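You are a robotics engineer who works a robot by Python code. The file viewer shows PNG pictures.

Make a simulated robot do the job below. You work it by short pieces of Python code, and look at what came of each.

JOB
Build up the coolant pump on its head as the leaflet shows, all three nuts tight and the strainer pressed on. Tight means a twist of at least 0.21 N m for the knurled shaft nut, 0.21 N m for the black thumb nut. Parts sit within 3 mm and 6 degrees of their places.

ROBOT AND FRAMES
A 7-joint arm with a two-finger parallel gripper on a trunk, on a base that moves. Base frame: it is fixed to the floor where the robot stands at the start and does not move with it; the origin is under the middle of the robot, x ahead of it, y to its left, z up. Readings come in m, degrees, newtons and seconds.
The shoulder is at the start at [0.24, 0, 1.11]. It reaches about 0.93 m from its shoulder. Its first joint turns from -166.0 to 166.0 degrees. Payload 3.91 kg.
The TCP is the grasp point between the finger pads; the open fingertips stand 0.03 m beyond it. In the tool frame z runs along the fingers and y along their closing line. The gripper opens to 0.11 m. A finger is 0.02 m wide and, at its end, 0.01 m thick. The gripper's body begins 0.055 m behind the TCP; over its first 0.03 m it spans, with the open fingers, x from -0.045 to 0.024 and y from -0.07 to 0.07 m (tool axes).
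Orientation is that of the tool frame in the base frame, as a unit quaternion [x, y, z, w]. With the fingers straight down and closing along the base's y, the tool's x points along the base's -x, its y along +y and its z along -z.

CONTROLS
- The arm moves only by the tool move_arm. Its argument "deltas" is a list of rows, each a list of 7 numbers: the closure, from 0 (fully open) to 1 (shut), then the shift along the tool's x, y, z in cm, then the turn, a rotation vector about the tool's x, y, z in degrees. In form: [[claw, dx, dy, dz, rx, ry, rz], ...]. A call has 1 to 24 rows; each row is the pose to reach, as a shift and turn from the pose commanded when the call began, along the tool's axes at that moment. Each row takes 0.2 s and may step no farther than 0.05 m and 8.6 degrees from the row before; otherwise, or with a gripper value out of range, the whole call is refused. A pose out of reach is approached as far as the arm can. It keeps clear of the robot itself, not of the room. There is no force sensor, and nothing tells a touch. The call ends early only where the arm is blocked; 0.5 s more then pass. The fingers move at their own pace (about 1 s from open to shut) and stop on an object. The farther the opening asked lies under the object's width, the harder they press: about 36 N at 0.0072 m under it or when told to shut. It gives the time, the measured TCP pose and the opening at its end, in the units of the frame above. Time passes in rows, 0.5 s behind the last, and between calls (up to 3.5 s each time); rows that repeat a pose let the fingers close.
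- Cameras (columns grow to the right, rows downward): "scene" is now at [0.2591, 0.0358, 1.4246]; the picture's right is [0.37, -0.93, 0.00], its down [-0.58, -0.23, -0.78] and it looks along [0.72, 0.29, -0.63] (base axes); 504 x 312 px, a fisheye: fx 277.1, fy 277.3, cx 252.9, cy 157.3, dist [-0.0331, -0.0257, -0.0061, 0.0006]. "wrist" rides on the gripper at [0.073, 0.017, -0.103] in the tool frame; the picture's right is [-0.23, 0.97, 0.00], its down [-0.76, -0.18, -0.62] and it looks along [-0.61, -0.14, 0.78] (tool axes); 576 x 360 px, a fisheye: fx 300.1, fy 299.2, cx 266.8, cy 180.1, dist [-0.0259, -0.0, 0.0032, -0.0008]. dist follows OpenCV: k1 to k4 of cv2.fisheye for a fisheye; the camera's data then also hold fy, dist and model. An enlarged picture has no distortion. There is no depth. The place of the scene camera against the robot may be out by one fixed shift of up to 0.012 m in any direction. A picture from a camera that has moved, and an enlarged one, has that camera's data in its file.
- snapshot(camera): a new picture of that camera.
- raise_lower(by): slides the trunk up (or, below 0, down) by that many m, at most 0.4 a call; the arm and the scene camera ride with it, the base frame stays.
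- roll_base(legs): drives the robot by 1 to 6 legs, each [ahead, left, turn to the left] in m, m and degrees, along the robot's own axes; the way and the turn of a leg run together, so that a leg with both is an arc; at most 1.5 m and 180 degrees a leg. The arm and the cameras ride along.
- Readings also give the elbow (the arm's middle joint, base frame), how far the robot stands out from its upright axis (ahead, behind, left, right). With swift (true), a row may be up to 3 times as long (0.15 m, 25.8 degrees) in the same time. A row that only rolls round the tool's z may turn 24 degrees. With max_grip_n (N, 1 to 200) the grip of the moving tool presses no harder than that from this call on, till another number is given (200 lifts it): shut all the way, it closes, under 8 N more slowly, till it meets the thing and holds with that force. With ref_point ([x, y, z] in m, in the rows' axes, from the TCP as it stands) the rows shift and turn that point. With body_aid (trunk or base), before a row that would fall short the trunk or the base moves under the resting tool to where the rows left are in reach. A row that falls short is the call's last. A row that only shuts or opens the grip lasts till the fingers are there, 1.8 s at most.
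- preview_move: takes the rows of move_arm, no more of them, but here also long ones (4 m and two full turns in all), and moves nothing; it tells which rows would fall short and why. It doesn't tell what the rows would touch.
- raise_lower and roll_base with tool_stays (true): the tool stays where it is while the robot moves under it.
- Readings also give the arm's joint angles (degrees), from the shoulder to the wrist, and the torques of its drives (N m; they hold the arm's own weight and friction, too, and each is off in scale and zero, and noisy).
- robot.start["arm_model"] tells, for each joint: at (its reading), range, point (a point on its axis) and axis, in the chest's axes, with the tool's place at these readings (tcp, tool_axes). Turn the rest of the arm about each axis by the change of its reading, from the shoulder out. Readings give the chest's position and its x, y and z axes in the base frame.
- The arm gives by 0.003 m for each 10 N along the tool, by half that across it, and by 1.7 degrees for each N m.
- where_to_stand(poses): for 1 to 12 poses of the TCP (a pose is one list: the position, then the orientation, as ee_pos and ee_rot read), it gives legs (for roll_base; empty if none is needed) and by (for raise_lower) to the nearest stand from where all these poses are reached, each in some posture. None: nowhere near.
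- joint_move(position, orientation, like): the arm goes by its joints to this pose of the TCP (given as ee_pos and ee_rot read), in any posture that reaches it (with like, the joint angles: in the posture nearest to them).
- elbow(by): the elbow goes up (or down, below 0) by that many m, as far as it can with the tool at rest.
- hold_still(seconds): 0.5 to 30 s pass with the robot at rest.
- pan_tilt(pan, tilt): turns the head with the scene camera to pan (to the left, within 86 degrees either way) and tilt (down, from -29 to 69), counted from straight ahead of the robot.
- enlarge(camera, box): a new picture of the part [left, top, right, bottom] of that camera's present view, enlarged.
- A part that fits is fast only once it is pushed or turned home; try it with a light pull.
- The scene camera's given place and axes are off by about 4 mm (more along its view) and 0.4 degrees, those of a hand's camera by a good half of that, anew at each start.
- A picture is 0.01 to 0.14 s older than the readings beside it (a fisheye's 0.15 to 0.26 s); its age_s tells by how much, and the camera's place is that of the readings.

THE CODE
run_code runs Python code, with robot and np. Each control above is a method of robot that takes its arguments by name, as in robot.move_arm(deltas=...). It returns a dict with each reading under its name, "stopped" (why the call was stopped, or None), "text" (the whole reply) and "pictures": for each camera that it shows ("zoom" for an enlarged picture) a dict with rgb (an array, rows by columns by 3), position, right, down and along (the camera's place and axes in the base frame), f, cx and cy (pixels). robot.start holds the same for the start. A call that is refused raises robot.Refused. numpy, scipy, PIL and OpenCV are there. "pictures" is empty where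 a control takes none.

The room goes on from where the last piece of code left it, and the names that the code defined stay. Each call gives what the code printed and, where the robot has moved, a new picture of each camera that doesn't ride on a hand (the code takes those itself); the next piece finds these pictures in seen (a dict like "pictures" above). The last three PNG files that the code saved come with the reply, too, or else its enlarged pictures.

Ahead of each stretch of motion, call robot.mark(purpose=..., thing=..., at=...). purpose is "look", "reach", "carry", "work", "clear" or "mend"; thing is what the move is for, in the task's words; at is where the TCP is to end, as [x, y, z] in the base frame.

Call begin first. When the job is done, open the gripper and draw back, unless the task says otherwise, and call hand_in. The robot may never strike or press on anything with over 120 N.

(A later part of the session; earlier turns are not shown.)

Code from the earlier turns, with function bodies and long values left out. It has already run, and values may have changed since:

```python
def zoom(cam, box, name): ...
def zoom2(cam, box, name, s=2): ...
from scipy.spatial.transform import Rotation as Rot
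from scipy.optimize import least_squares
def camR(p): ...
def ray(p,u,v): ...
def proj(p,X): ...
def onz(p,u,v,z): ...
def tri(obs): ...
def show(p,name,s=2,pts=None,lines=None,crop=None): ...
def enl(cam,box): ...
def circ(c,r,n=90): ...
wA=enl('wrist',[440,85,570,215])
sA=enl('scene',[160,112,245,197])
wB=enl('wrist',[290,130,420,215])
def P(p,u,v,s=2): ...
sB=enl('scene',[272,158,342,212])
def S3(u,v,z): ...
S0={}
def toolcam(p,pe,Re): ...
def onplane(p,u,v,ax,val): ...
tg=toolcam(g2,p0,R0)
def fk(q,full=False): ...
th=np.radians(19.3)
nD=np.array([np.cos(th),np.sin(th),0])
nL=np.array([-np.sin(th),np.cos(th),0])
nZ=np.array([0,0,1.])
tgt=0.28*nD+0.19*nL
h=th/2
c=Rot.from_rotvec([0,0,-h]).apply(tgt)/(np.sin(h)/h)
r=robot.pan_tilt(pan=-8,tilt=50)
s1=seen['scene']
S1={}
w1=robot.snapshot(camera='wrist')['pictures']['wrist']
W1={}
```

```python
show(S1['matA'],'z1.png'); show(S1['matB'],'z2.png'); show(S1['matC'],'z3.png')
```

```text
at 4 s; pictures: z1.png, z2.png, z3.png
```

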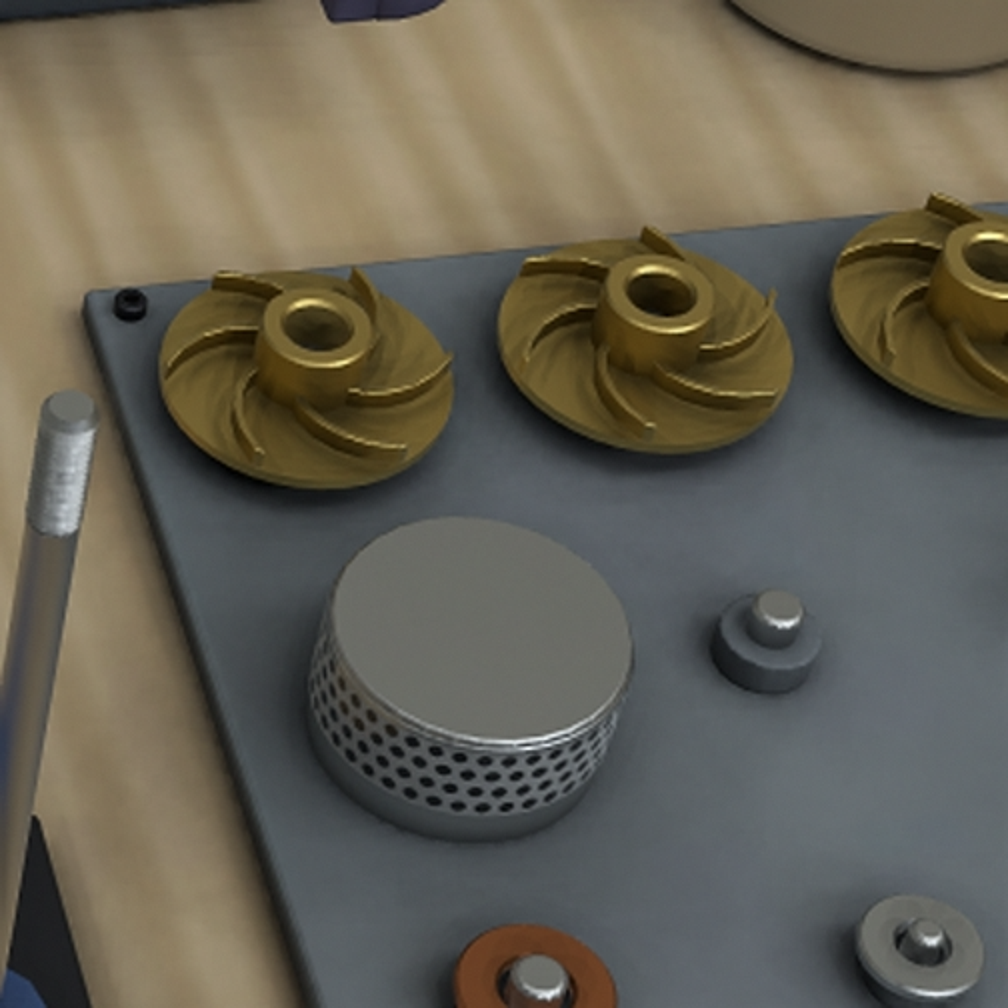

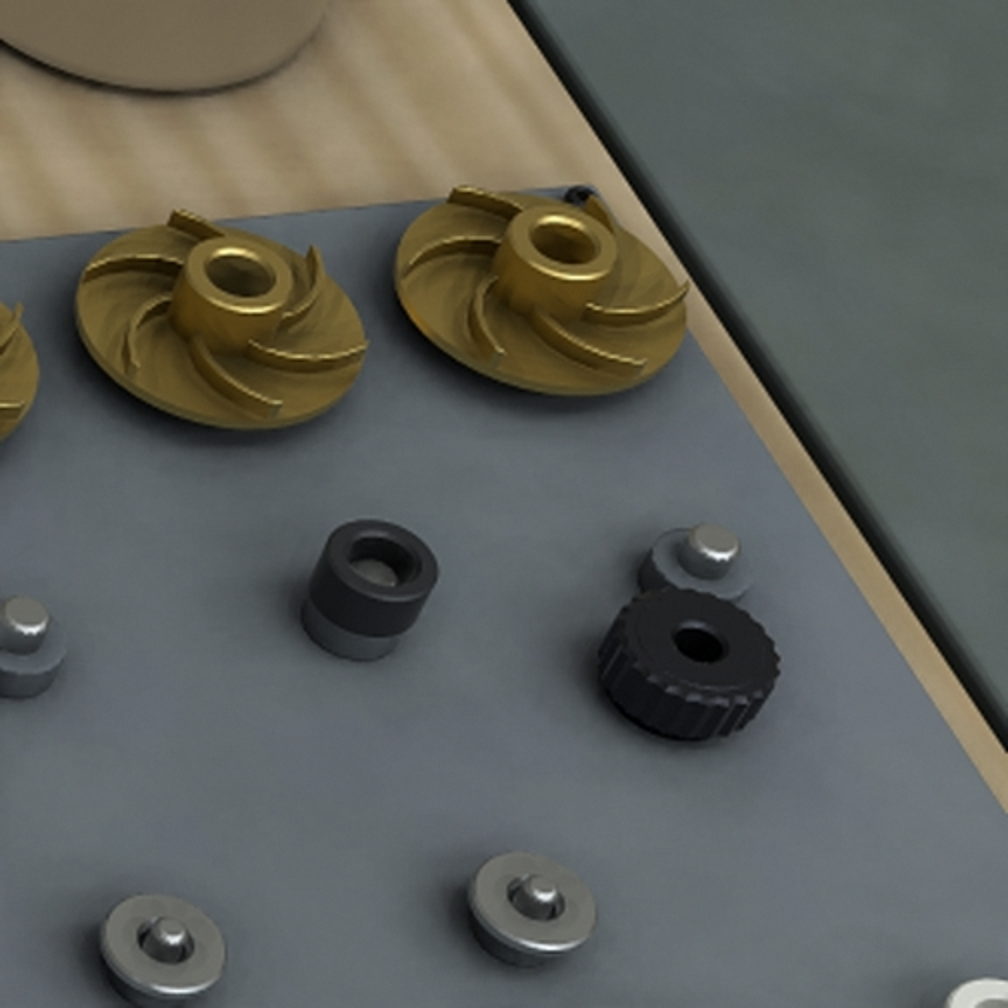

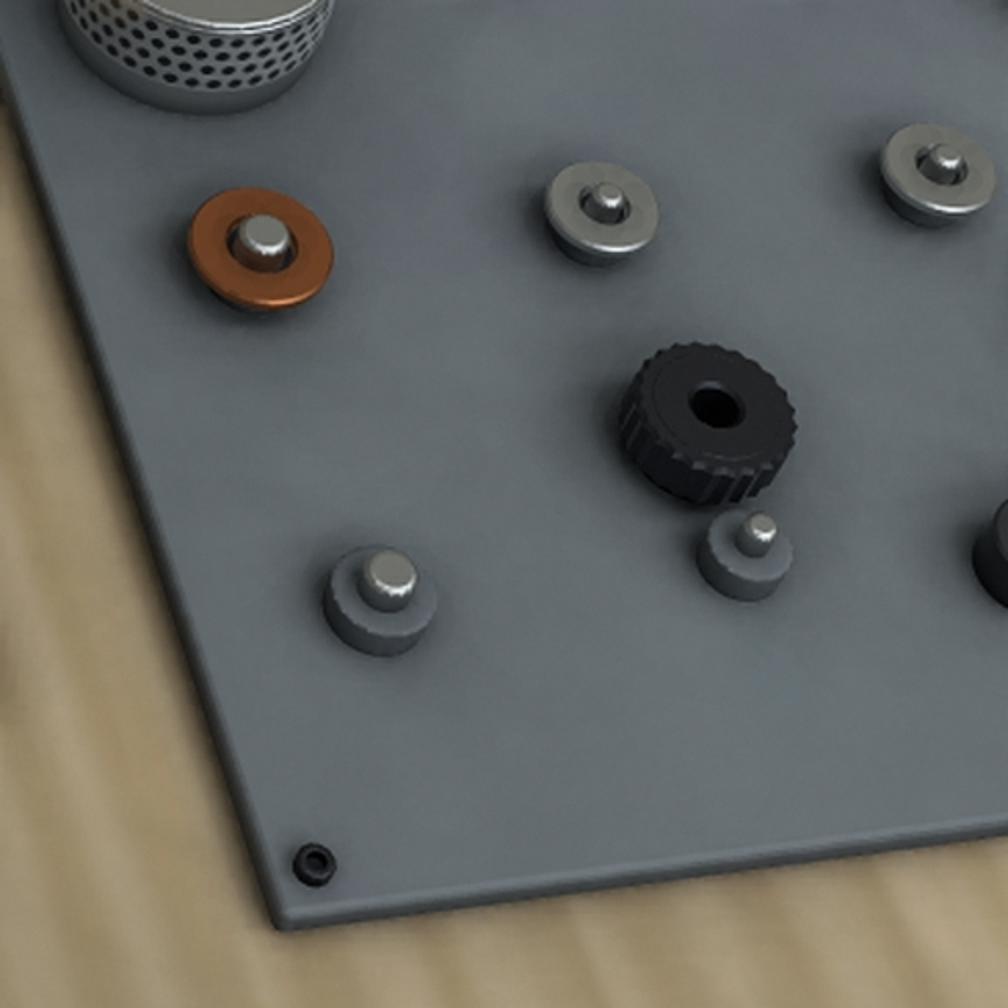

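```python
show(S1['cover'],'z1.png'); show(S1['cupB'],'z2.png'); show(W1['cover'],'z3.png')
```

```text
at 4 s; pictures: z1.png, z2.png, z3.png
```

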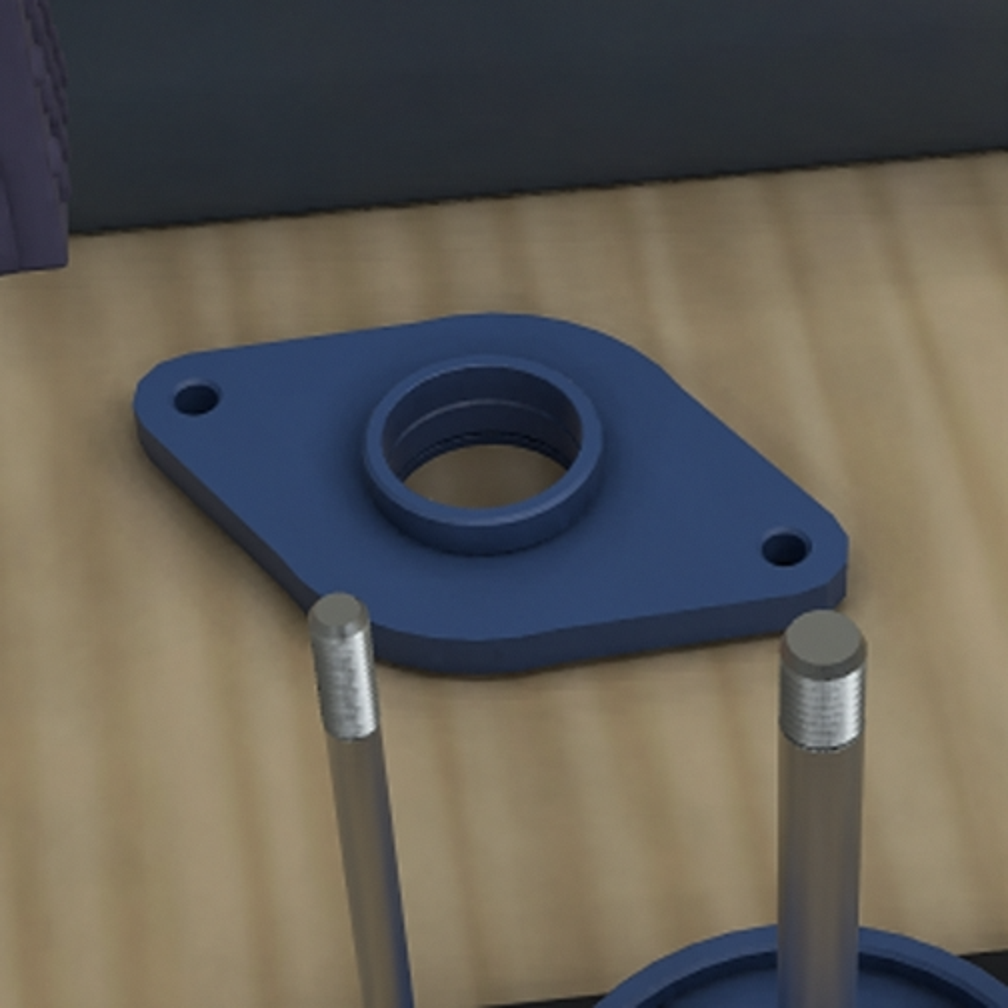

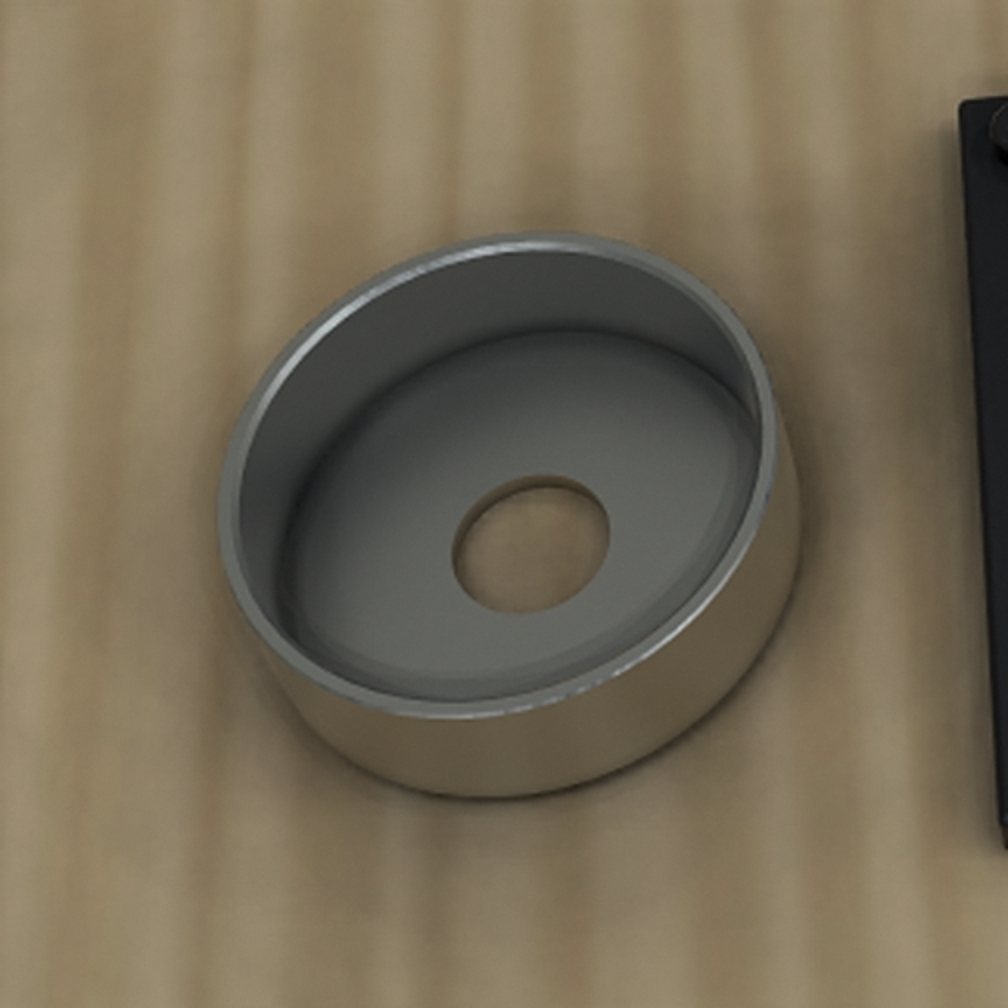

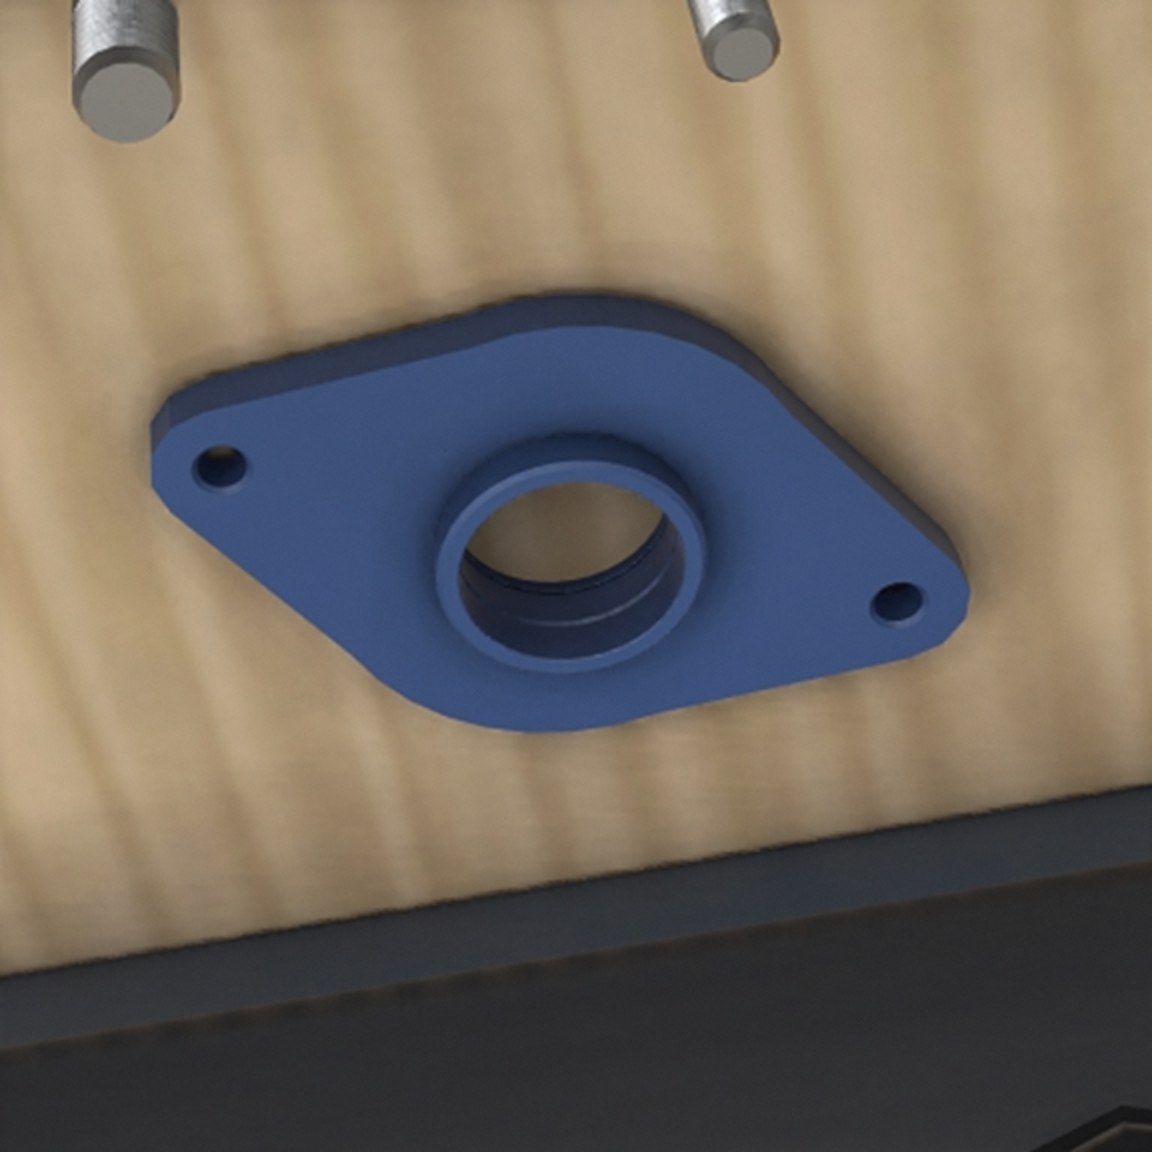

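```python
ANN=[
('S1',S1['pump'],dict(shaft=(531,197),rodL=(184,180),rodR=(871,110),sFL=(184,927),sFR=(927,837),sBL=(154,496),hL=(83,24),hR=(504,130),mBL=(915,31),brass=(569,918))),
('W1',W1['pump'],dict(shaft=(577,955),rodL=(992,920),rodR=(184,1081),sFL=(920,187),sFR=(112,386),sBL=(989,731),sBR=(280,880),brass=(490,231))),
('S0',sA,dict(shaft=(443,199),rodL=(162,137),rodR=(709,150),sFL=(157,856),sFR=(808,879),sBR=(855,584),brass=(466,880),hL=(372,243),hR=(693,355))),
('W0',wA,dict(shaft=(567,766),rodL=(816,721),rodR=(415,852),sFL=(468,409),sFR=(96,573),brass=(288,486),hL=(461,777))),
('S1',S1['cover'],dict(hL=(197,397),hR=(786,547),boss=(483,439),shaft=(824,640),rodL=(339,613))),
('W1',W1['cover'],dict(hL=(899,603),hR=(221,468),boss=(571,567),shaft=(126,102),rodL=(743,54))),
('S0',sB,dict(knurl=(826,594),white=(794,441),blk1=(562,452),blk2=(404,579),mFR=(995,771),w2=(448,305),w1=(133,297),thA=(146,444),thB=(659,162),blk3=(418,74),pegA=(146,534),pegB=(485,545),pegC=(712,101),pegD=(120,86))),
('W0',wB,dict(knurl=(398,699),white=(457,806),blk1=(618,721),blk2=(701,566),mFR=(235,634),pegB=(654,623),w1=(1003,698))),
('S1',S1['matD'],dict(knurl=(688,508),white=(581,337),blk1=(391,380),blk2=(321,547),mFR=(871,657),w2=(233,235),thA=(45,436),thB=(349,53),pegA=(82,537),pegB=(376,499))),
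('W1',W1['matD'],dict(knurl=(378,535),white=(514,716),blk1=(677,656),blk2=(715,468),mFR=(197,403),w2=(844,795),w1=(1095,738),thA=(985,559),thB=(765,994),pegA=(938,456),pegB=(667,521),pegC=(766,1072))),
('W1',W1['matA'],dict(cu=(514,273),w1=(143,355),strainer=(610,640),imp1=(810,963),imp2=(484,1019),mBL=(1000,993),rodR=(947,643),sBR=(1075,374))),
('S1',S1['matA'],dict(rodR=(70,408),imp1=(317,324),imp2=(662,289),mBL=(131,299),strainer=(481,628),pegD=(779,606),cu=(541,972),w1=(928,931))),
('S1',S1['matB'],dict(imp3=(240,271),imp4=(562,238),blk3=(383,555),pegC=(714,541),thB=(699,642),w2=(541,887),w1=(170,930),pegD=(24,614))),
('S1',S1['matC'],dict(cu=(265,231),w1=(609,193),w2=(945,156),thA=(715,405),pegA=(760,525))),
]
zA=None
show(S0['matA'],'z1.png'); show(S0['matB'],'z2.png'); show(W1['cupB'],'z3.png')
```

```text
at 4 s; pictures: z1.png, z2.png, z3.png
```

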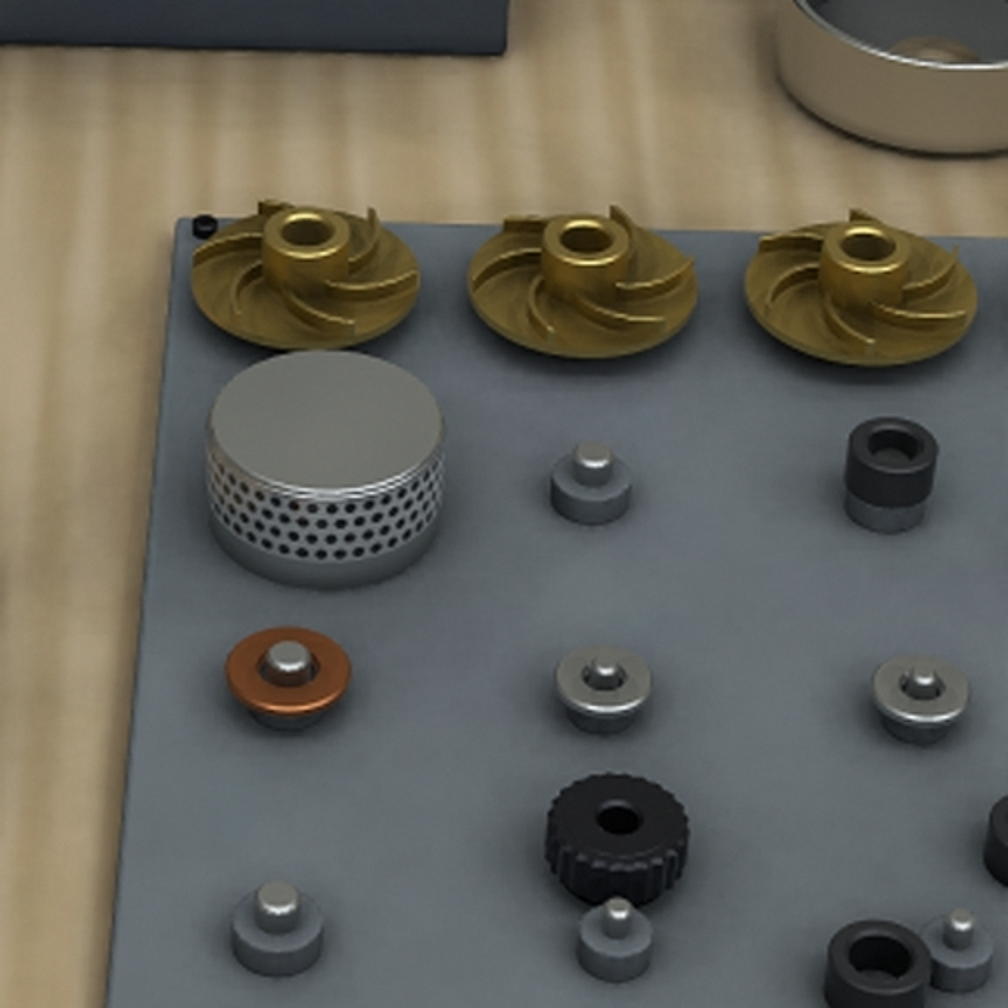

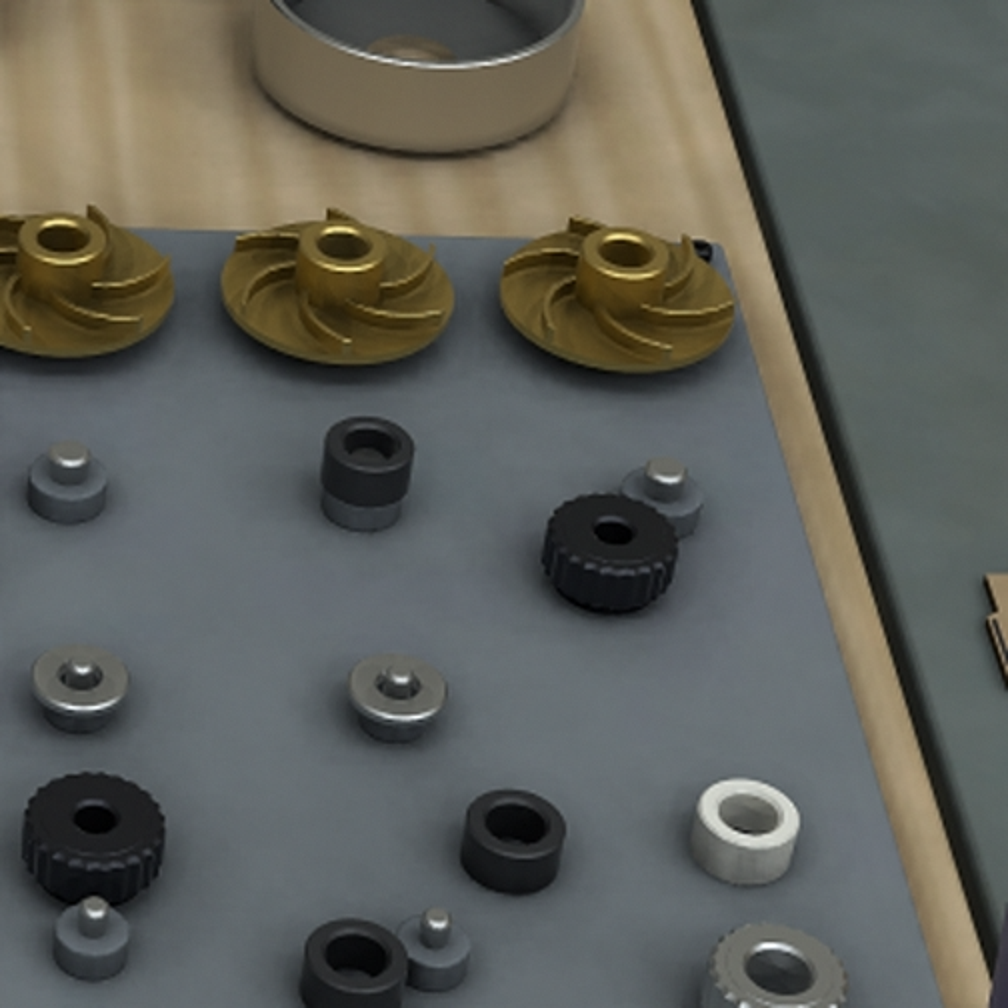

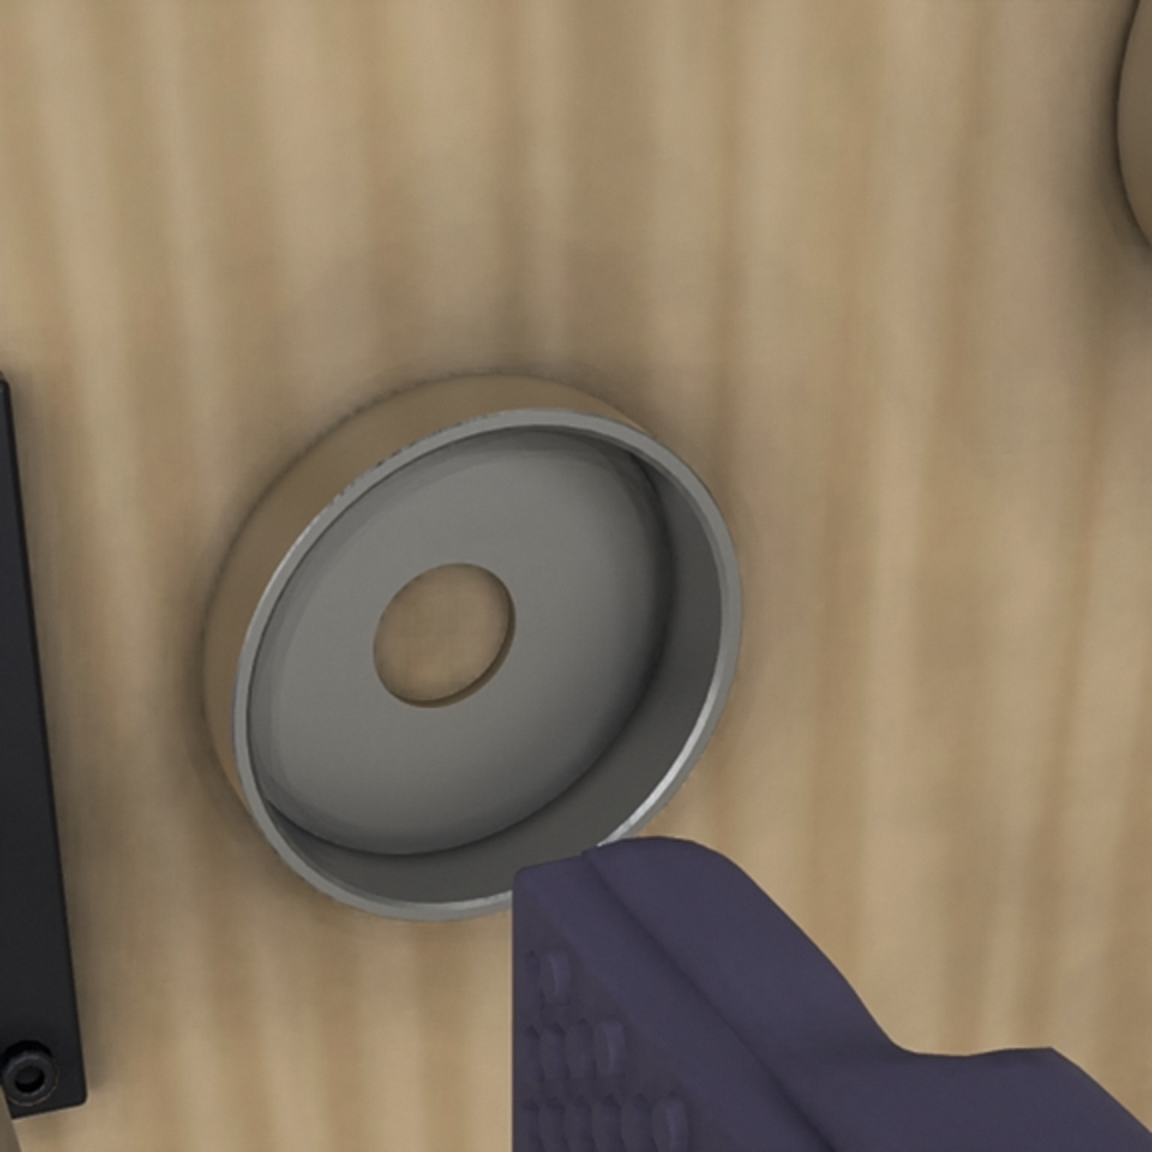

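```python
ANN+=[
('S0',S0['matA'],dict(imp1=(306,230),imp2=(586,238),imp3=(864,245),mBL=(205,222),strainer=(326,421),pegD=(593,452),blk3=(892,441),cu=(288,654),w1=(605,666),w2=(924,674),thA=(618,816),pegA=(617,906),pegB=(961,918))),
('S0',S0['matB'],dict(imp2=(62,237),imp3=(341,245),imp4=(626,251),pegC=(665,469),thB=(613,528),blk3=(369,441),white=(749,811),blk1=(516,823))),
('W1',W1['cupB'],dict(cupB=(445,635),sBL=(28,1078))),
('S1',S1['cupB'],dict(cupB=(531,544))),
('W0',wA,dict(cupB=(655,393))),
]
def adj(p,off,dv=None):
    # off: shift(3) and rotation(3) in the camera frame; dv: shift and rotation in the base frame
    R=camR(p); q=dict(p)
    pos=np.array(p['position'])+R.T@off[:3]; Rn=Rot.from_rotvec(off[3:6]).as_matrix().T@R
    if dv is not None:
        pos=pos+dv[:3]; Rn=Rn@Rot.from_rotvec(dv[3:6]).as_matrix().T
    q['position']=pos; q['right'],q['down'],q['along']=Rn; return q
names=sorted({k for _,_,a in ANN for k in a}); 
X0={}
for k in names:
    o=[P(p,*a[k]) for _,p,a in ANN if k in a]; X0[k]=tri(o)[0]
views=['S0','S1','W0','W1']
FING=[((269,520),(0.0097,-.055,.03)),((302,581),(-0.0097,-.055,.03)),((728,420),(.0097,.055,.03)),((728,497),(-.0097,.055,.03))]
def unpack(x):
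    return x[:6],x[6:12],{v:x[12+6*i:18+6*i] for i,v in enumerate(views)},{k:x[36+3*i:39+3*i] for i,k in enumerate(names)}
def res(x):
    so,wo,dv,X=unpack(x); r=[]
    for v,p,a in ANN:
        q=adj(p,so if v[0]=='S' else wo,dv[v])
        for k,uv in a.items(): r+=list((proj(q,X[k])-np.array(P(p,*uv)[1:]))/0.6)
    q=adj(tg,wo)
    for uv,Xt in FING: r+=list((proj(q,Xt)-np.array(P(tg,*uv)[1:]))/2.0)
    r+=list(so[:3]/0.008)+list(so[3:]/np.radians(.4))+list(wo[:3]/0.0025)+list(wo[3:]/np.radians(.25))
    for v in views: r+=list(dv[v][:3]/0.001)+list(dv[v][3:]/np.radians(.08))
    for grp in (['sFL','sFR','sBL','sBR'],['mFR','mBL'],['imp1','imp2','imp3','imp4'],['rodL','rodR'],['hL','hR'],['blk1','blk2']):
        for k in grp[1:]: r.append((X[k][2]-X[grp[0]][2])/0.0003)
    return np.array(r)
x0=np.r_[np.zeros(36),np.concatenate([X0[k] for k in names])]
sol=least_squares(res,x0,x_scale=0.001,loss='soft_l1')
so,wo,dv,MAP=unpack(sol.x); print(np.sqrt(np.mean(sol.fun**2)))
print('scene',so[:3]*1e3,np.degrees(so[3:])); print('wrist',wo[:3]*1e3,np.degrees(wo[3:]), adj(tg,wo)['position'])
for v in views: print(v,dv[v][:3]*1e3,np.degrees(dv[v][3:]))
for k in names: print(k,MAP[k],'D %.4f L %.4f'%(MAP[k]@nD,MAP[k]@nL))
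dd=MAP['rodL']-MAP['rodR']; print(np.linalg.norm(dd),np.degrees(np.arctan2(-dd[0],dd[1])),(MAP['rodL']+MAP['rodR'])/2-MAP['shaft'],np.linalg.norm(MAP['hL']-MAP['hR']))
```

```text
0.7645984239932803
scene [-5.0507  1.3948 11.7351] [ 0.0377 -0.0741 -0.1349]
wrist [1.5225 1.5679 2.888 ] [-0.0577 -0.1523  0.0692] [ 0.0697  0.0178 -0.1017]
S0 [-0.2792 -0.4055 -1.0303] [-0.0374  0.008  -0.0758]
S1 [0.572  0.4659 0.6348] [ 0.0478 -0.0139  0.0739]
W0 [0.4579 0.0877 0.5484] [ 0.0298 -0.0233 -0.0476]
W1 [-0.8418 -0.1351 -0.3136] [-0.0497  0.0122  0.0271]
blk1 [0.8634 0.0946 0.8579] D 0.8461 L -0.1960
blk2 [0.8134 0.1164 0.8581] D 0.8061 L -0.1590
blk3 [0.9682 0.1534 0.8672] D 0.9645 L -0.1752
boss [0.9588 0.5183 0.8593] D 1.0762 L 0.1722
brass [0.713  0.3923 0.8645] D 0.8026 L 0.1346
cu [0.8511 0.2605 0.8612] D 0.8894 L -0.0355
cupB [0.7182 0.5737 0.8419] D 0.8674 L 0.3041
hL [0.9665 0.5815 0.851 ] D 1.1044 L 0.2294
hR [0.9499 0.4544 0.851 ] D 1.0467 L 0.1149
imp1 [0.9926 0.3103 0.8704] D 1.0393 L -0.0352
imp2 [1.0158 0.2441 0.8704] D 1.0394 L -0.1053
imp3 [1.039  0.1784 0.8705] D 1.0396 L -0.1750
imp4 [1.0633 0.1122 0.8703] D 1.0407 L -0.2456
knurl [0.8373 0.0358 0.8625] D 0.8020 L -0.2430
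mBL [1.0135 0.3464 0.8499] D 1.0710 L -0.0081
mFR [ 0.8146 -0.0037  0.8499] D 0.7676 L -0.2727
pegA [0.8037 0.1696 0.8607] D 0.8145 L -0.1056
pegB [0.8269 0.1034 0.8609] D 0.8146 L -0.1757
pegC [0.9909 0.0873 0.8616] D 0.9641 L -0.2451
pegD [0.945  0.2194 0.861 ] D 0.9644 L -0.1052
rodL [0.7584 0.4762 1.0343] D 0.8731 L 0.1988
rodR [0.801  0.3557 1.0343] D 0.8736 L 0.0709
sBL [0.8078 0.5135 0.8552] D 0.9321 L 0.2176
sBR [0.863  0.3569 0.8553] D 0.9324 L 0.0516
sFL [0.6982 0.4748 0.8552] D 0.8159 L 0.2174
sFR [0.7534 0.3182 0.855 ] D 0.8162 L 0.0513
shaft [0.7801 0.416  1.0188] D 0.8738 L 0.1348
strainer [0.9157 0.2761 0.8752] D 0.9555 L -0.0420
thA [0.8272 0.1769 0.8628] D 0.8392 L -0.1064
thB [0.9621 0.0943 0.8628] D 0.9392 L -0.2290
w1 [0.8744 0.1943 0.8605] D 0.8895 L -0.1056
w2 [0.8977 0.1282 0.8604] D 0.8897 L -0.1757
white [0.885  0.0493 0.8583] D 0.8515 L -0.2459
0.12784305111114275 19.502060160932434 [-0.0004 -0.      0.0155] 0.12817054296118036
at 4 s; pictures: none, as the robot has not moved
```

```python
from scipy.ndimage import map_coordinates, gaussian_filter
th=np.radians(19.5)
nD=np.array([np.cos(th),np.sin(th),0]); nL=np.array([-np.sin(th),np.cos(th),0])
B=np.stack([nD,nL,nZ],1)   # bench axes in the base frame
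def A(v,p): return adj(p,so if v[0]=='S' else wo,dv[v])
def circn(c,r,t,n=None):
    if n is None: e1,e2=np.array([1.,0,0]),np.array([0,1.,0])
    else:
        n=np.array(n)/np.linalg.norm(n); e1=np.array([1.,0,0]); e1=e1-n*(e1@n); e1/=np.linalg.norm(e1); e2=np.cross(n,e1)
    return np.array(c)+r*(np.cos(t)[:,None]*e1+np.sin(t)[:,None]*e2)
def edges(p,c,r,t,w=4,pol=0,n=None,thr=2.0,sig=0.7):
    im=p['rgb'].astype(float); im=np.stack([gaussian_filter(im[...,k],sig) for k in range(3)],-1)
    q=np.atleast_2d(proj(p,circn(c,r,t,n))); q2=np.atleast_2d(proj(p,circn(c,r,t+0.01,n))); qo=np.atleast_2d(proj(p,circn(c,r*1.01,t,n)))
    tg_=q2-q; nr=np.stack([tg_[:,1],-tg_[:,0]],1); nr/=np.linalg.norm(nr,axis=1)[:,None]; nr*=np.sign(np.sum(nr*(qo-q),1))[:,None]
    s=np.arange(-w,w+.01,.25); out=[]; H,Wd=im.shape[:2]
    for i in range(len(t)):
        uv=q[i]+s[:,None]*nr[i]
        if uv.min()<1 or uv[:,0].max()>Wd-2 or uv[:,1].max()>H-2: continue
        pr=np.stack([map_coordinates(im[...,k],[uv[:,1],uv[:,0]],order=1) for k in range(3)],1)
        g=(pr[4:]-pr[:-4]); g=np.linalg.norm(g,axis=1)/np.sqrt(3) if pol==0 else pol*g.mean(1)
        j=np.argmax(g)
        if g[j]<thr or j==0 or j==len(g)-1: continue
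        lo=j; hi=j
        while lo>0 and g[lo-1]>0.6*g[j]: lo-=1
        while hi<len(g)-1 and g[hi+1]>0.6*g[j]: hi+=1
        ww=g[lo:hi+1]-0.6*g[j]; sj=(s[2:-2][lo:hi+1]*ww).sum()/ww.sum()
        out.append((t[i],*(q[i]+sj*nr[i]),*nr[i]))
    return np.array(out).reshape(-1,5)
def arc(p,c,which,half=80,N=60):
    if which=='all': return np.linspace(0,2*np.pi,N*2,endpoint=False)
    if isinstance(which,np.ndarray): return which
    d=np.array(p['position'])-c; a=np.arctan2(d[1],d[0])+(np.pi if which=='far' else 0)
    return a+np.radians(np.linspace(-half,half,N))
def fitc(vs,c,r,free='xyzr',which='all',pol=0,ws=(5,3,2),half=80,n=None,thr=2.0,ret=False):
    x=np.r_[c,r].astype(float); idx=[i for i,k in enumerate('xyzr') if k in free]
    for w in ws:
        E=[edges(p,x[:3],x[3],arc(p,x[:3],which,half),w,pol,n,thr) for p in vs]
        def f(y):
            z=x.copy(); z[idx]=y
            return np.concatenate([np.sum((np.atleast_2d(proj(p,circn(z[:3],z[3],e[:,0],n)))-e[:,1:3])*e[:,3:5],1) for p,e in zip(vs,E) if len(e)])
        s_=least_squares(f,x[idx],x_scale=1e-3,loss='cauchy',f_scale=0.4); x[idx]=s_.x
    rr=s_.fun; info=(len(rr),round(float(np.median(np.abs(rr))),2))
    return (x[:3],x[3],info,E) if ret else (x[:3],x[3],info)
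def pr(nm,o): print(nm,o[0],'d=%.2f'%(2e3*o[1]),o[2]); return o
pv=[A('S1',S1['pump']),A('W1',W1['pump']),A('S0',sA),A('W0',wA)]
sh=MAP['shaft']
def hz(p,u,v,xy,rad=None):
    # height at which the pixel's ray is nearest to the vertical axis at xy (or meets the cylinder's near/far side)
    d=ray(*P(p,u,v)); o=np.array(p['position']); t=-(o[:2]-xy[:2])@d[:2]/(d[:2]@d[:2]); m=np.linalg.norm((o+t*d)[:2]-xy[:2])
    if rad is not None: t+=-np.sign(rad)*np.sqrt(max(rad**2-m**2,0))/np.linalg.norm(d[:2])
    return round(float((o+t*d)[2]),4),round(float(m),4)
print('shaft radius',hz(pv[0],500,250,sh),hz(pv[0],561,250,sh),hz(pv[0],498,500,sh),hz(pv[0],554,500,sh))
print('shaft foot',hz(pv[0],524,598,sh,0.006),hz(pv[1],571,604,sh,0.006),'thread end',hz(pv[0],529,275,sh,.006))
print('rod foot',hz(pv[0],237,623,MAP['rodL'],.004),hz(pv[0],803,558,MAP['rodR'],.004),'thread end',hz(pv[0],194,268,MAP['rodL'],.004),hz(pv[0],860,199,MAP['rodR'],.004), hz(pv[0],167,215,MAP['rodL']),hz(pv[0],208,215,MAP['rodL']))
o1=pr('shaft top',fitc(pv[:2],sh,0.005,ws=(2,2)))
o2=pr('ring in',fitc(pv[:2],[sh[0],sh[1],0.894],0.041,pol=1))
o3=pr('ring out',fitc(pv[:2],o2[0],0.045,free='r'))
for i in range(2): show(pv[i],'z%d.png'%(i+1),lines=[proj(pv[i],circ(o[0],o[1])) for o in(o1,o2,o3)])
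```

```text
shaft radius (1.0033, 0.0058) (1.0037, 0.006) (0.92, 0.0058) (0.9205, 0.0063)
shaft foot (0.8907, 0.0003) (0.8913, 0.0002) thread end (1.0031, 0.0001)
rod foot (0.8915, 0.0008) (0.8914, 0.0007) thread end (1.0135, 0.0003) (1.0134, 0.0005) (1.0248, 0.004) (1.0234, 0.0035)
shaft top [0.779  0.4159 1.0208] d=9.84 (225, 0.07)
ring in [0.7798 0.4157 0.8955] d=82.32 (213, 0.23)
ring out [0.7798 0.4157 0.8955] d=91.15 (165, 0.49)
at 4 s; pictures: z1.png, z2.png
```

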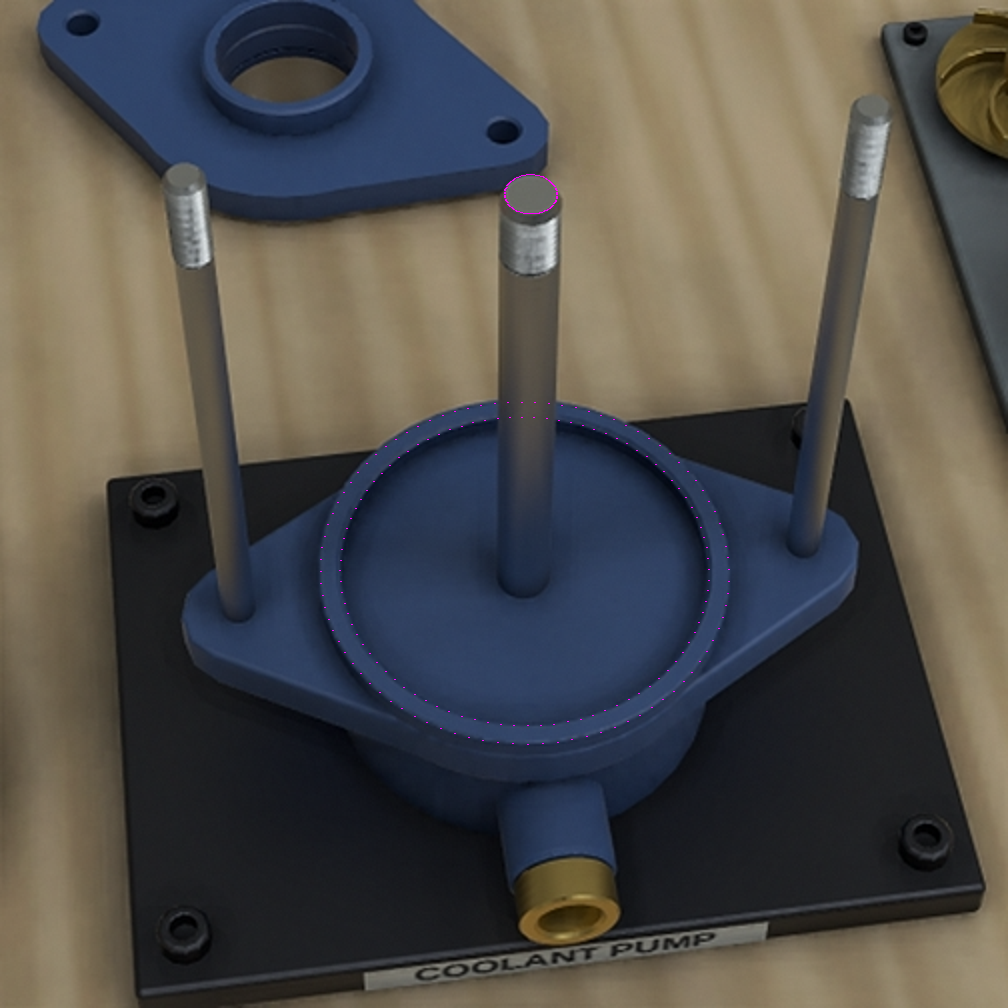

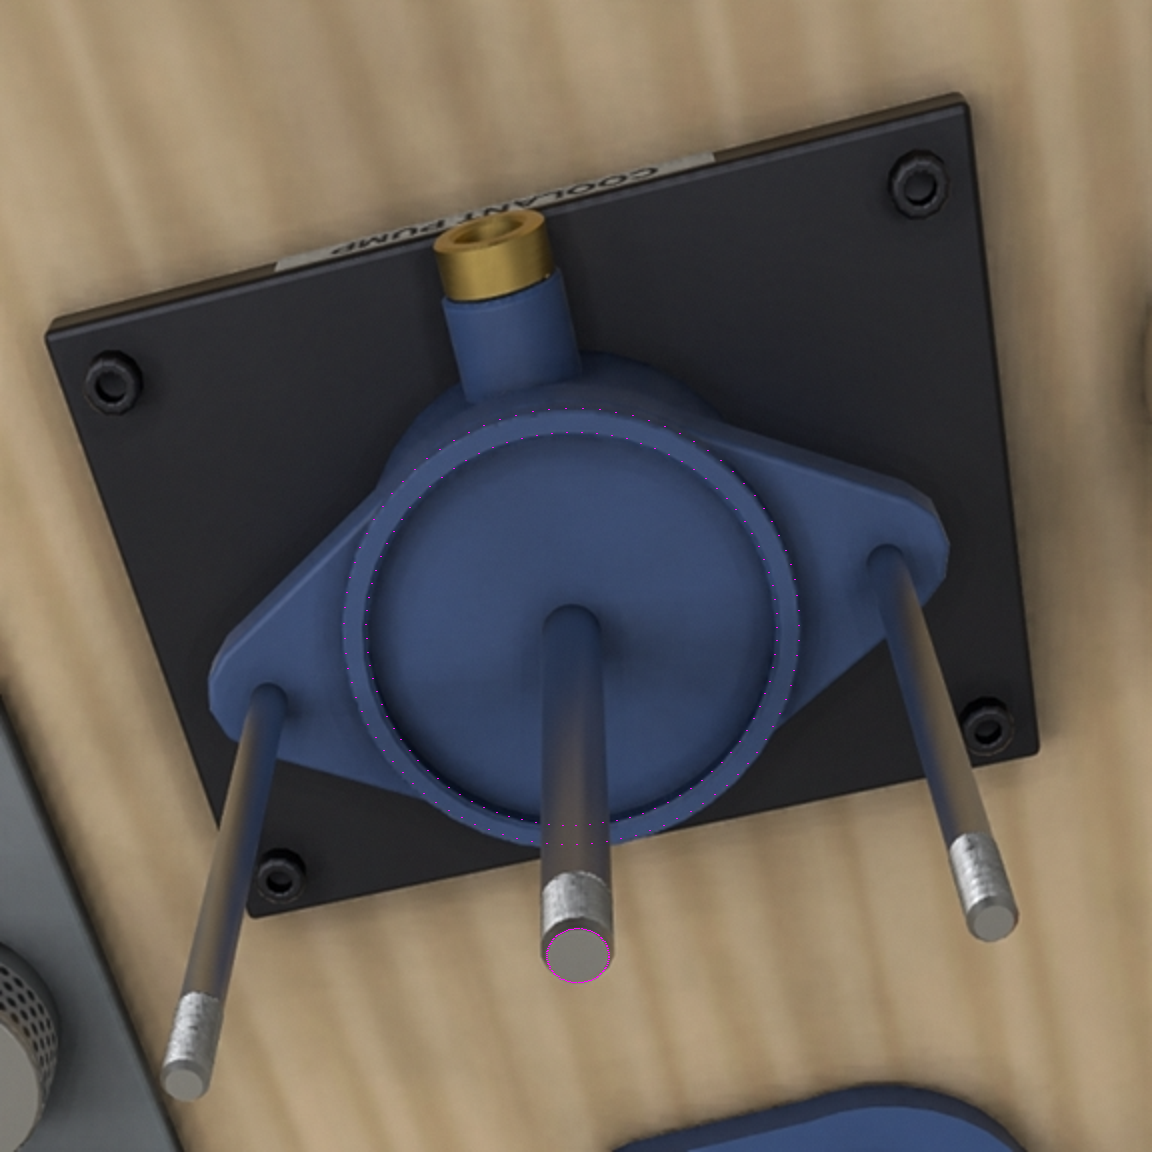

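```python
mv=[A('S1',S1['matD']),A('W1',W1['matD']),A('S0',sB),A('W0',wB)]
O=[]
for k in ['blk1','blk2','white']:
    o=pr(k+' top far',fitc(mv,MAP[k],0.0105,free='r',which='far',ws=(3,2))); O.append(o)
    o=pr(k+' bottom',fitc(mv,[*MAP[k][:2],0.846],0.0105,free='zr',which='near',ws=(3,2))); O.append(o)
    o=pr(k+' bore',fitc(mv,MAP[k],0.0068,free='r',which='near',pol=1,ws=(3,2))); O.append(o)
for k,rr,ri in [('knurl',.015,.007),('thA',.016,.005),('thB',.016,.005)]:
    o=pr(k+' top far',fitc(mv,MAP[k],rr,free='r',which='far',ws=(4,2))); O.append(o)
    o=pr(k+' bottom',fitc(mv,[*MAP[k][:2],0.850],rr,free='zr',which='near',ws=(4,2))); O.append(o)
    o=pr(k+' bore',fitc(mv,MAP[k],ri,free='r',which='near',pol=1,ws=(3,2))); O.append(o)
show(mv[1],'z1.png',s=3,crop=(130,180,560,560),lines=[proj(mv[1],circ(o[0],o[1],40)) for o in O])
cv_=[A('S1',S1['cupB']),A('W1',W1['cupB']),A('W0',wA),A('S0',S0['cupAB'])]
c=MAP['cupB']; O=[]
O.append(pr('hole',fitc(cv_[:2],c,0.012,free='r',which='near')))
O.append(pr('rim out',fitc(cv_,[*c[:2],0.868],0.04,which='far',half=100)))
O.append(pr('rim in',fitc(cv_[:2],O[-1][0],0.037,which='near',free='r',pol=1)))
O.append(pr('bottom',fitc(cv_,[*c[:2],0.843],0.04,which='near',free='zr')))
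show(cv_[0],'z2.png',lines=[proj(cv_[0],circ(o[0],o[1])) for o in O])
iv=[A('S1',S1['matA']),A('W1',W1['matA']),A('S0',S0['matA'])]; O=[]
for k in ['imp1','imp2']:
    c=MAP[k]
    O.append(pr(k+' hub',fitc(iv,c,0.0105,free='r',which='far',ws=(3,2))))
    O.append(pr(k+' bore',fitc(iv,c,0.0065,free='r',which='near',pol=1,ws=(3,2))))
    O.append(pr(k+' disc',fitc(iv,[*c[:2],0.854],0.03,free='zr',which='near')))
c=MAP['strainer']
O.append(pr('strainer top',fitc(iv,c,0.027,free='r',which='far')))
O.append(pr('strainer bot',fitc(iv,[*c[:2],0.846],0.028,free='zr',which='near')))
show(iv[0],'z3.png',lines=[proj(iv[0],circ(o[0],o[1])) for o in O])
```

```text
blk1 top far [0.8634 0.0946 0.8579] d=21.12 (239, 0.3)
blk1 bottom [0.8634 0.0946 0.847 ] d=20.72 (225, 0.32)
blk1 bore [0.8634 0.0946 0.8579] d=12.82 (199, 0.26)
blk2 top far [0.8134 0.1164 0.8581] d=20.52 (225, 0.48)
blk2 bottom [0.8134 0.1164 0.8464] d=20.55 (223, 0.25)
blk2 bore [0.8134 0.1164 0.8581] d=13.67 (212, 0.42)
white top far [0.885  0.0493 0.8583] d=20.77 (223, 0.25)
white bottom [0.885  0.0493 0.8448] d=19.52 (187, 0.48)
white bore [0.885  0.0493 0.8583] d=13.16 (240, 0.32)
knurl top far [0.8373 0.0358 0.8625] d=26.02 (84, 0.33)
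knurl bottom [0.8373 0.0358 0.8479] d=27.72 (165, 0.25)
knurl bore [0.8373 0.0358 0.8625] d=14.44 (240, 0.35)
thA top far [0.8272 0.1769 0.8628] d=28.40 (134, 0.34)
thA bottom [0.8272 0.1769 0.8497] d=31.42 (101, 0.29)
thA bore [0.8272 0.1769 0.8628] d=9.96 (196, 0.28)
thB top far [0.9621 0.0943 0.8628] d=28.04 (184, 0.41)
thB bottom [0.9621 0.0943 0.8533] d=36.04 (105, 0.27)
thB bore [0.9621 0.0943 0.8628] d=9.48 (180, 0.41)
hole [0.7182 0.5737 0.8419] d=25.70 (108, 0.32)
rim out [0.7178 0.5732 0.868 ] d=82.95 (202, 0.24)
Traceback (most recent call last):
  File "code20", line 17, in <module>
    O.append(pr('rim in',fitc(cv_[:2],O[-1][0],0.037,which='near',free='r',pol=1)))
                         ~~~~^^^^^^^^^^^^^^^^^^^^^^^^^^^^^^^^^^^^^^^^^^^^^^^^^^^^
  File "code19", line 42, in fitc
    s_=least_squares(f,x[idx],x_scale=1e-3,loss='cauchy',f_scale=0.4); x[idx]=s_.x
  File "code19", line 41, in f
    return np.concatenate([np.sum((np.atleast_2d(proj(p,circn(z[:3],z[3],e[:,0],n)))-e[:,1:3])*e[:,3:5],1) for p,e in zip(vs,E) if len(e)])
           ~~~~~~~~~~~~~~^^^^^^^^^^^^^^^^^^^^^^^^^^^^^^^^^^^^^^^^^^^^^^^^^^^^^^^^^^^^^^^^^^^^^^^^^^^^^^^^^^^^^^^^^^^^^^^^^^^^^^^^^^^^^^^^^^
ValueError: need at least one array to concatenate
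at 4 s; pictures: z1.png
```

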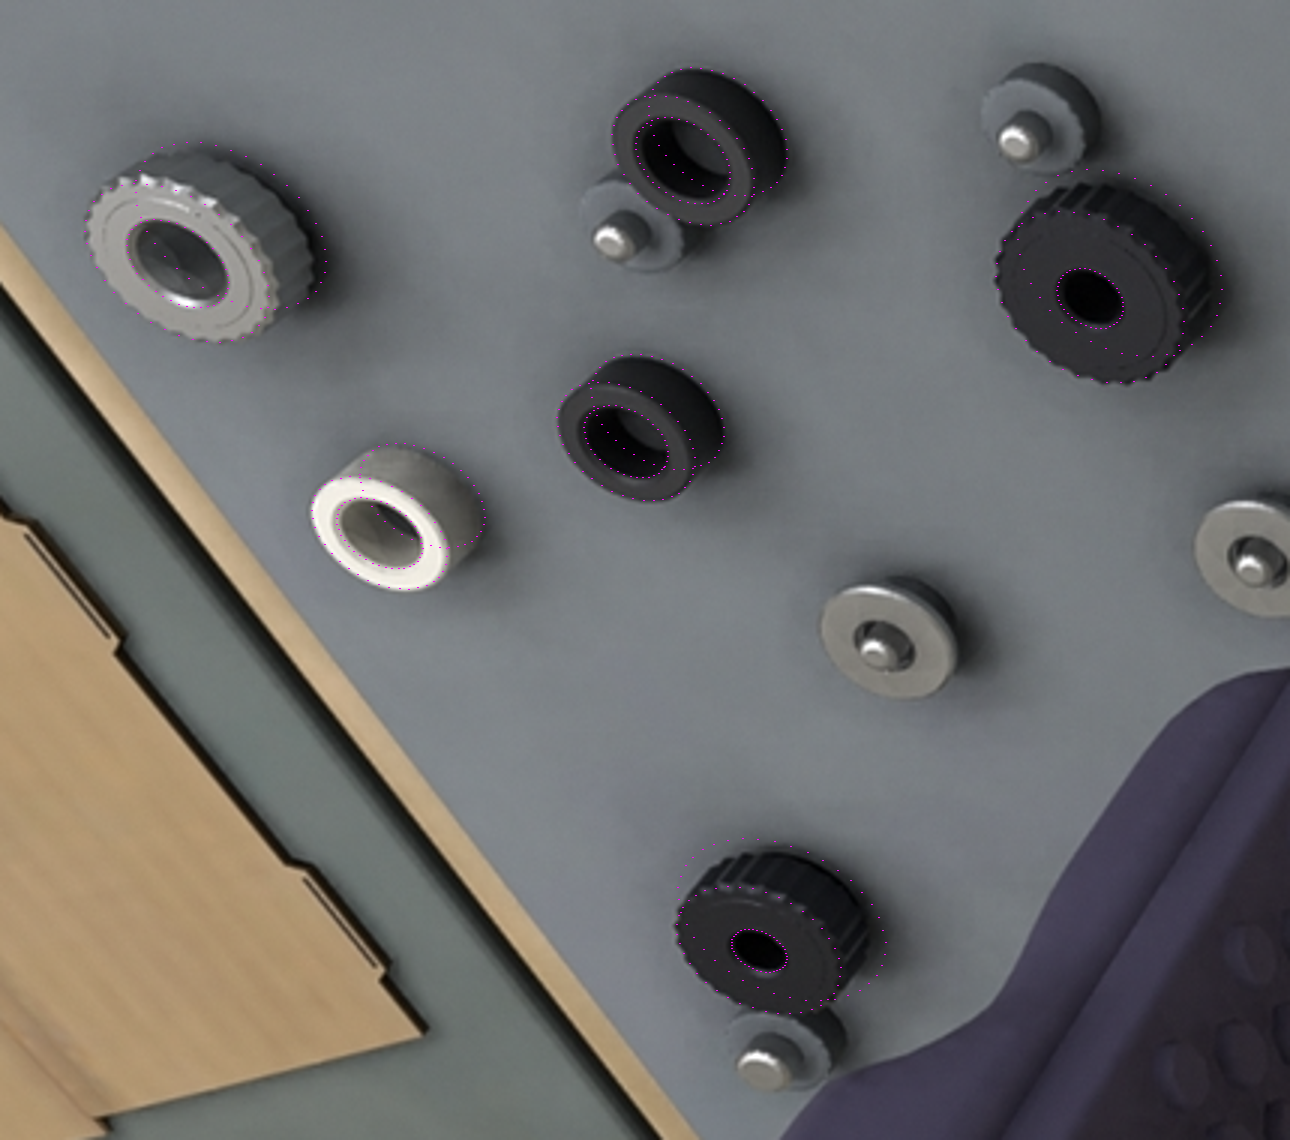

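```python
c=MAP['cupB']; O=[]
O.append(pr('hole',fitc(cv_[:2],c,0.0128,free='r',which='near')))
O.append(pr('rim out',fitc(cv_,[*c[:2],0.869],0.0415,which='far',half=100)))
O.append(pr('rim in',fitc(cv_[:2],O[-1][0],0.039,which='near',free='r',pol=1)))
O.append(pr('bottom',fitc(cv_,[*c[:2],0.843],0.0415,which='near',free='zr')))
show(cv_[0],'z2.png',s=3,crop=(90,100,420,420),lines=[proj(cv_[0],circ(o[0],o[1])) for o in O])
show(cv_[3],'z1.png',s=6,crop=(290,140,470,300))
iv=[A('S1',S1['matA']),A('W1',W1['matA']),A('S0',S0['matA'])]; O=[]
for k in ['imp1','imp2']:
    c=MAP[k]
    O.append(pr(k+' hub',fitc(iv,c,0.0105,free='r',which='far',ws=(3,2))))
    O.append(pr(k+' bore',fitc(iv,c,0.0065,free='r',which='near',pol=1,ws=(3,2))))
    O.append(pr(k+' disc',fitc(iv,[*c[:2],0.854],0.029,free='zr',which='near')))
c=MAP['strainer']
O.append(pr('strainer top',fitc(iv,c,0.027,free='r',which='far')))
O.append(pr('strainer bot',fitc(iv,[*c[:2],0.846],0.027,free='zr',which='near')))
show(iv[0],'z3.png',s=3,crop=(60,100,420,440),lines=[proj(iv[0],circ(o[0],o[1])) for o in O])
```

```text
hole [0.7182 0.5737 0.8419] d=25.70 (108, 0.32)
rim out [0.7177 0.5731 0.868 ] d=83.01 (204, 0.26)
rim in [0.7177 0.5731 0.868 ] d=80.92 (16, 0.45)
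bottom [0.7182 0.5737 0.8411] d=87.42 (129, 0.31)
imp1 hub [0.9926 0.3103 0.8704] d=21.32 (172, 0.39)
imp1 bore [0.9926 0.3103 0.8704] d=13.88 (180, 0.35)
imp1 disc [0.9926 0.3103 0.8539] d=56.74 (171, 0.42)
imp2 hub [1.0158 0.2441 0.8704] d=21.39 (167, 0.38)
imp2 bore [1.0158 0.2441 0.8704] d=13.58 (180, 0.49)
imp2 disc [1.0158 0.2441 0.8543] d=56.95 (173, 0.44)
strainer top [0.9157 0.2761 0.8752] d=54.34 (176, 0.49)
strainer bot [0.9157 0.2761 0.8466] d=55.15 (160, 0.3)
at 4 s; pictures: z2.png, z1.png, z3.png
```

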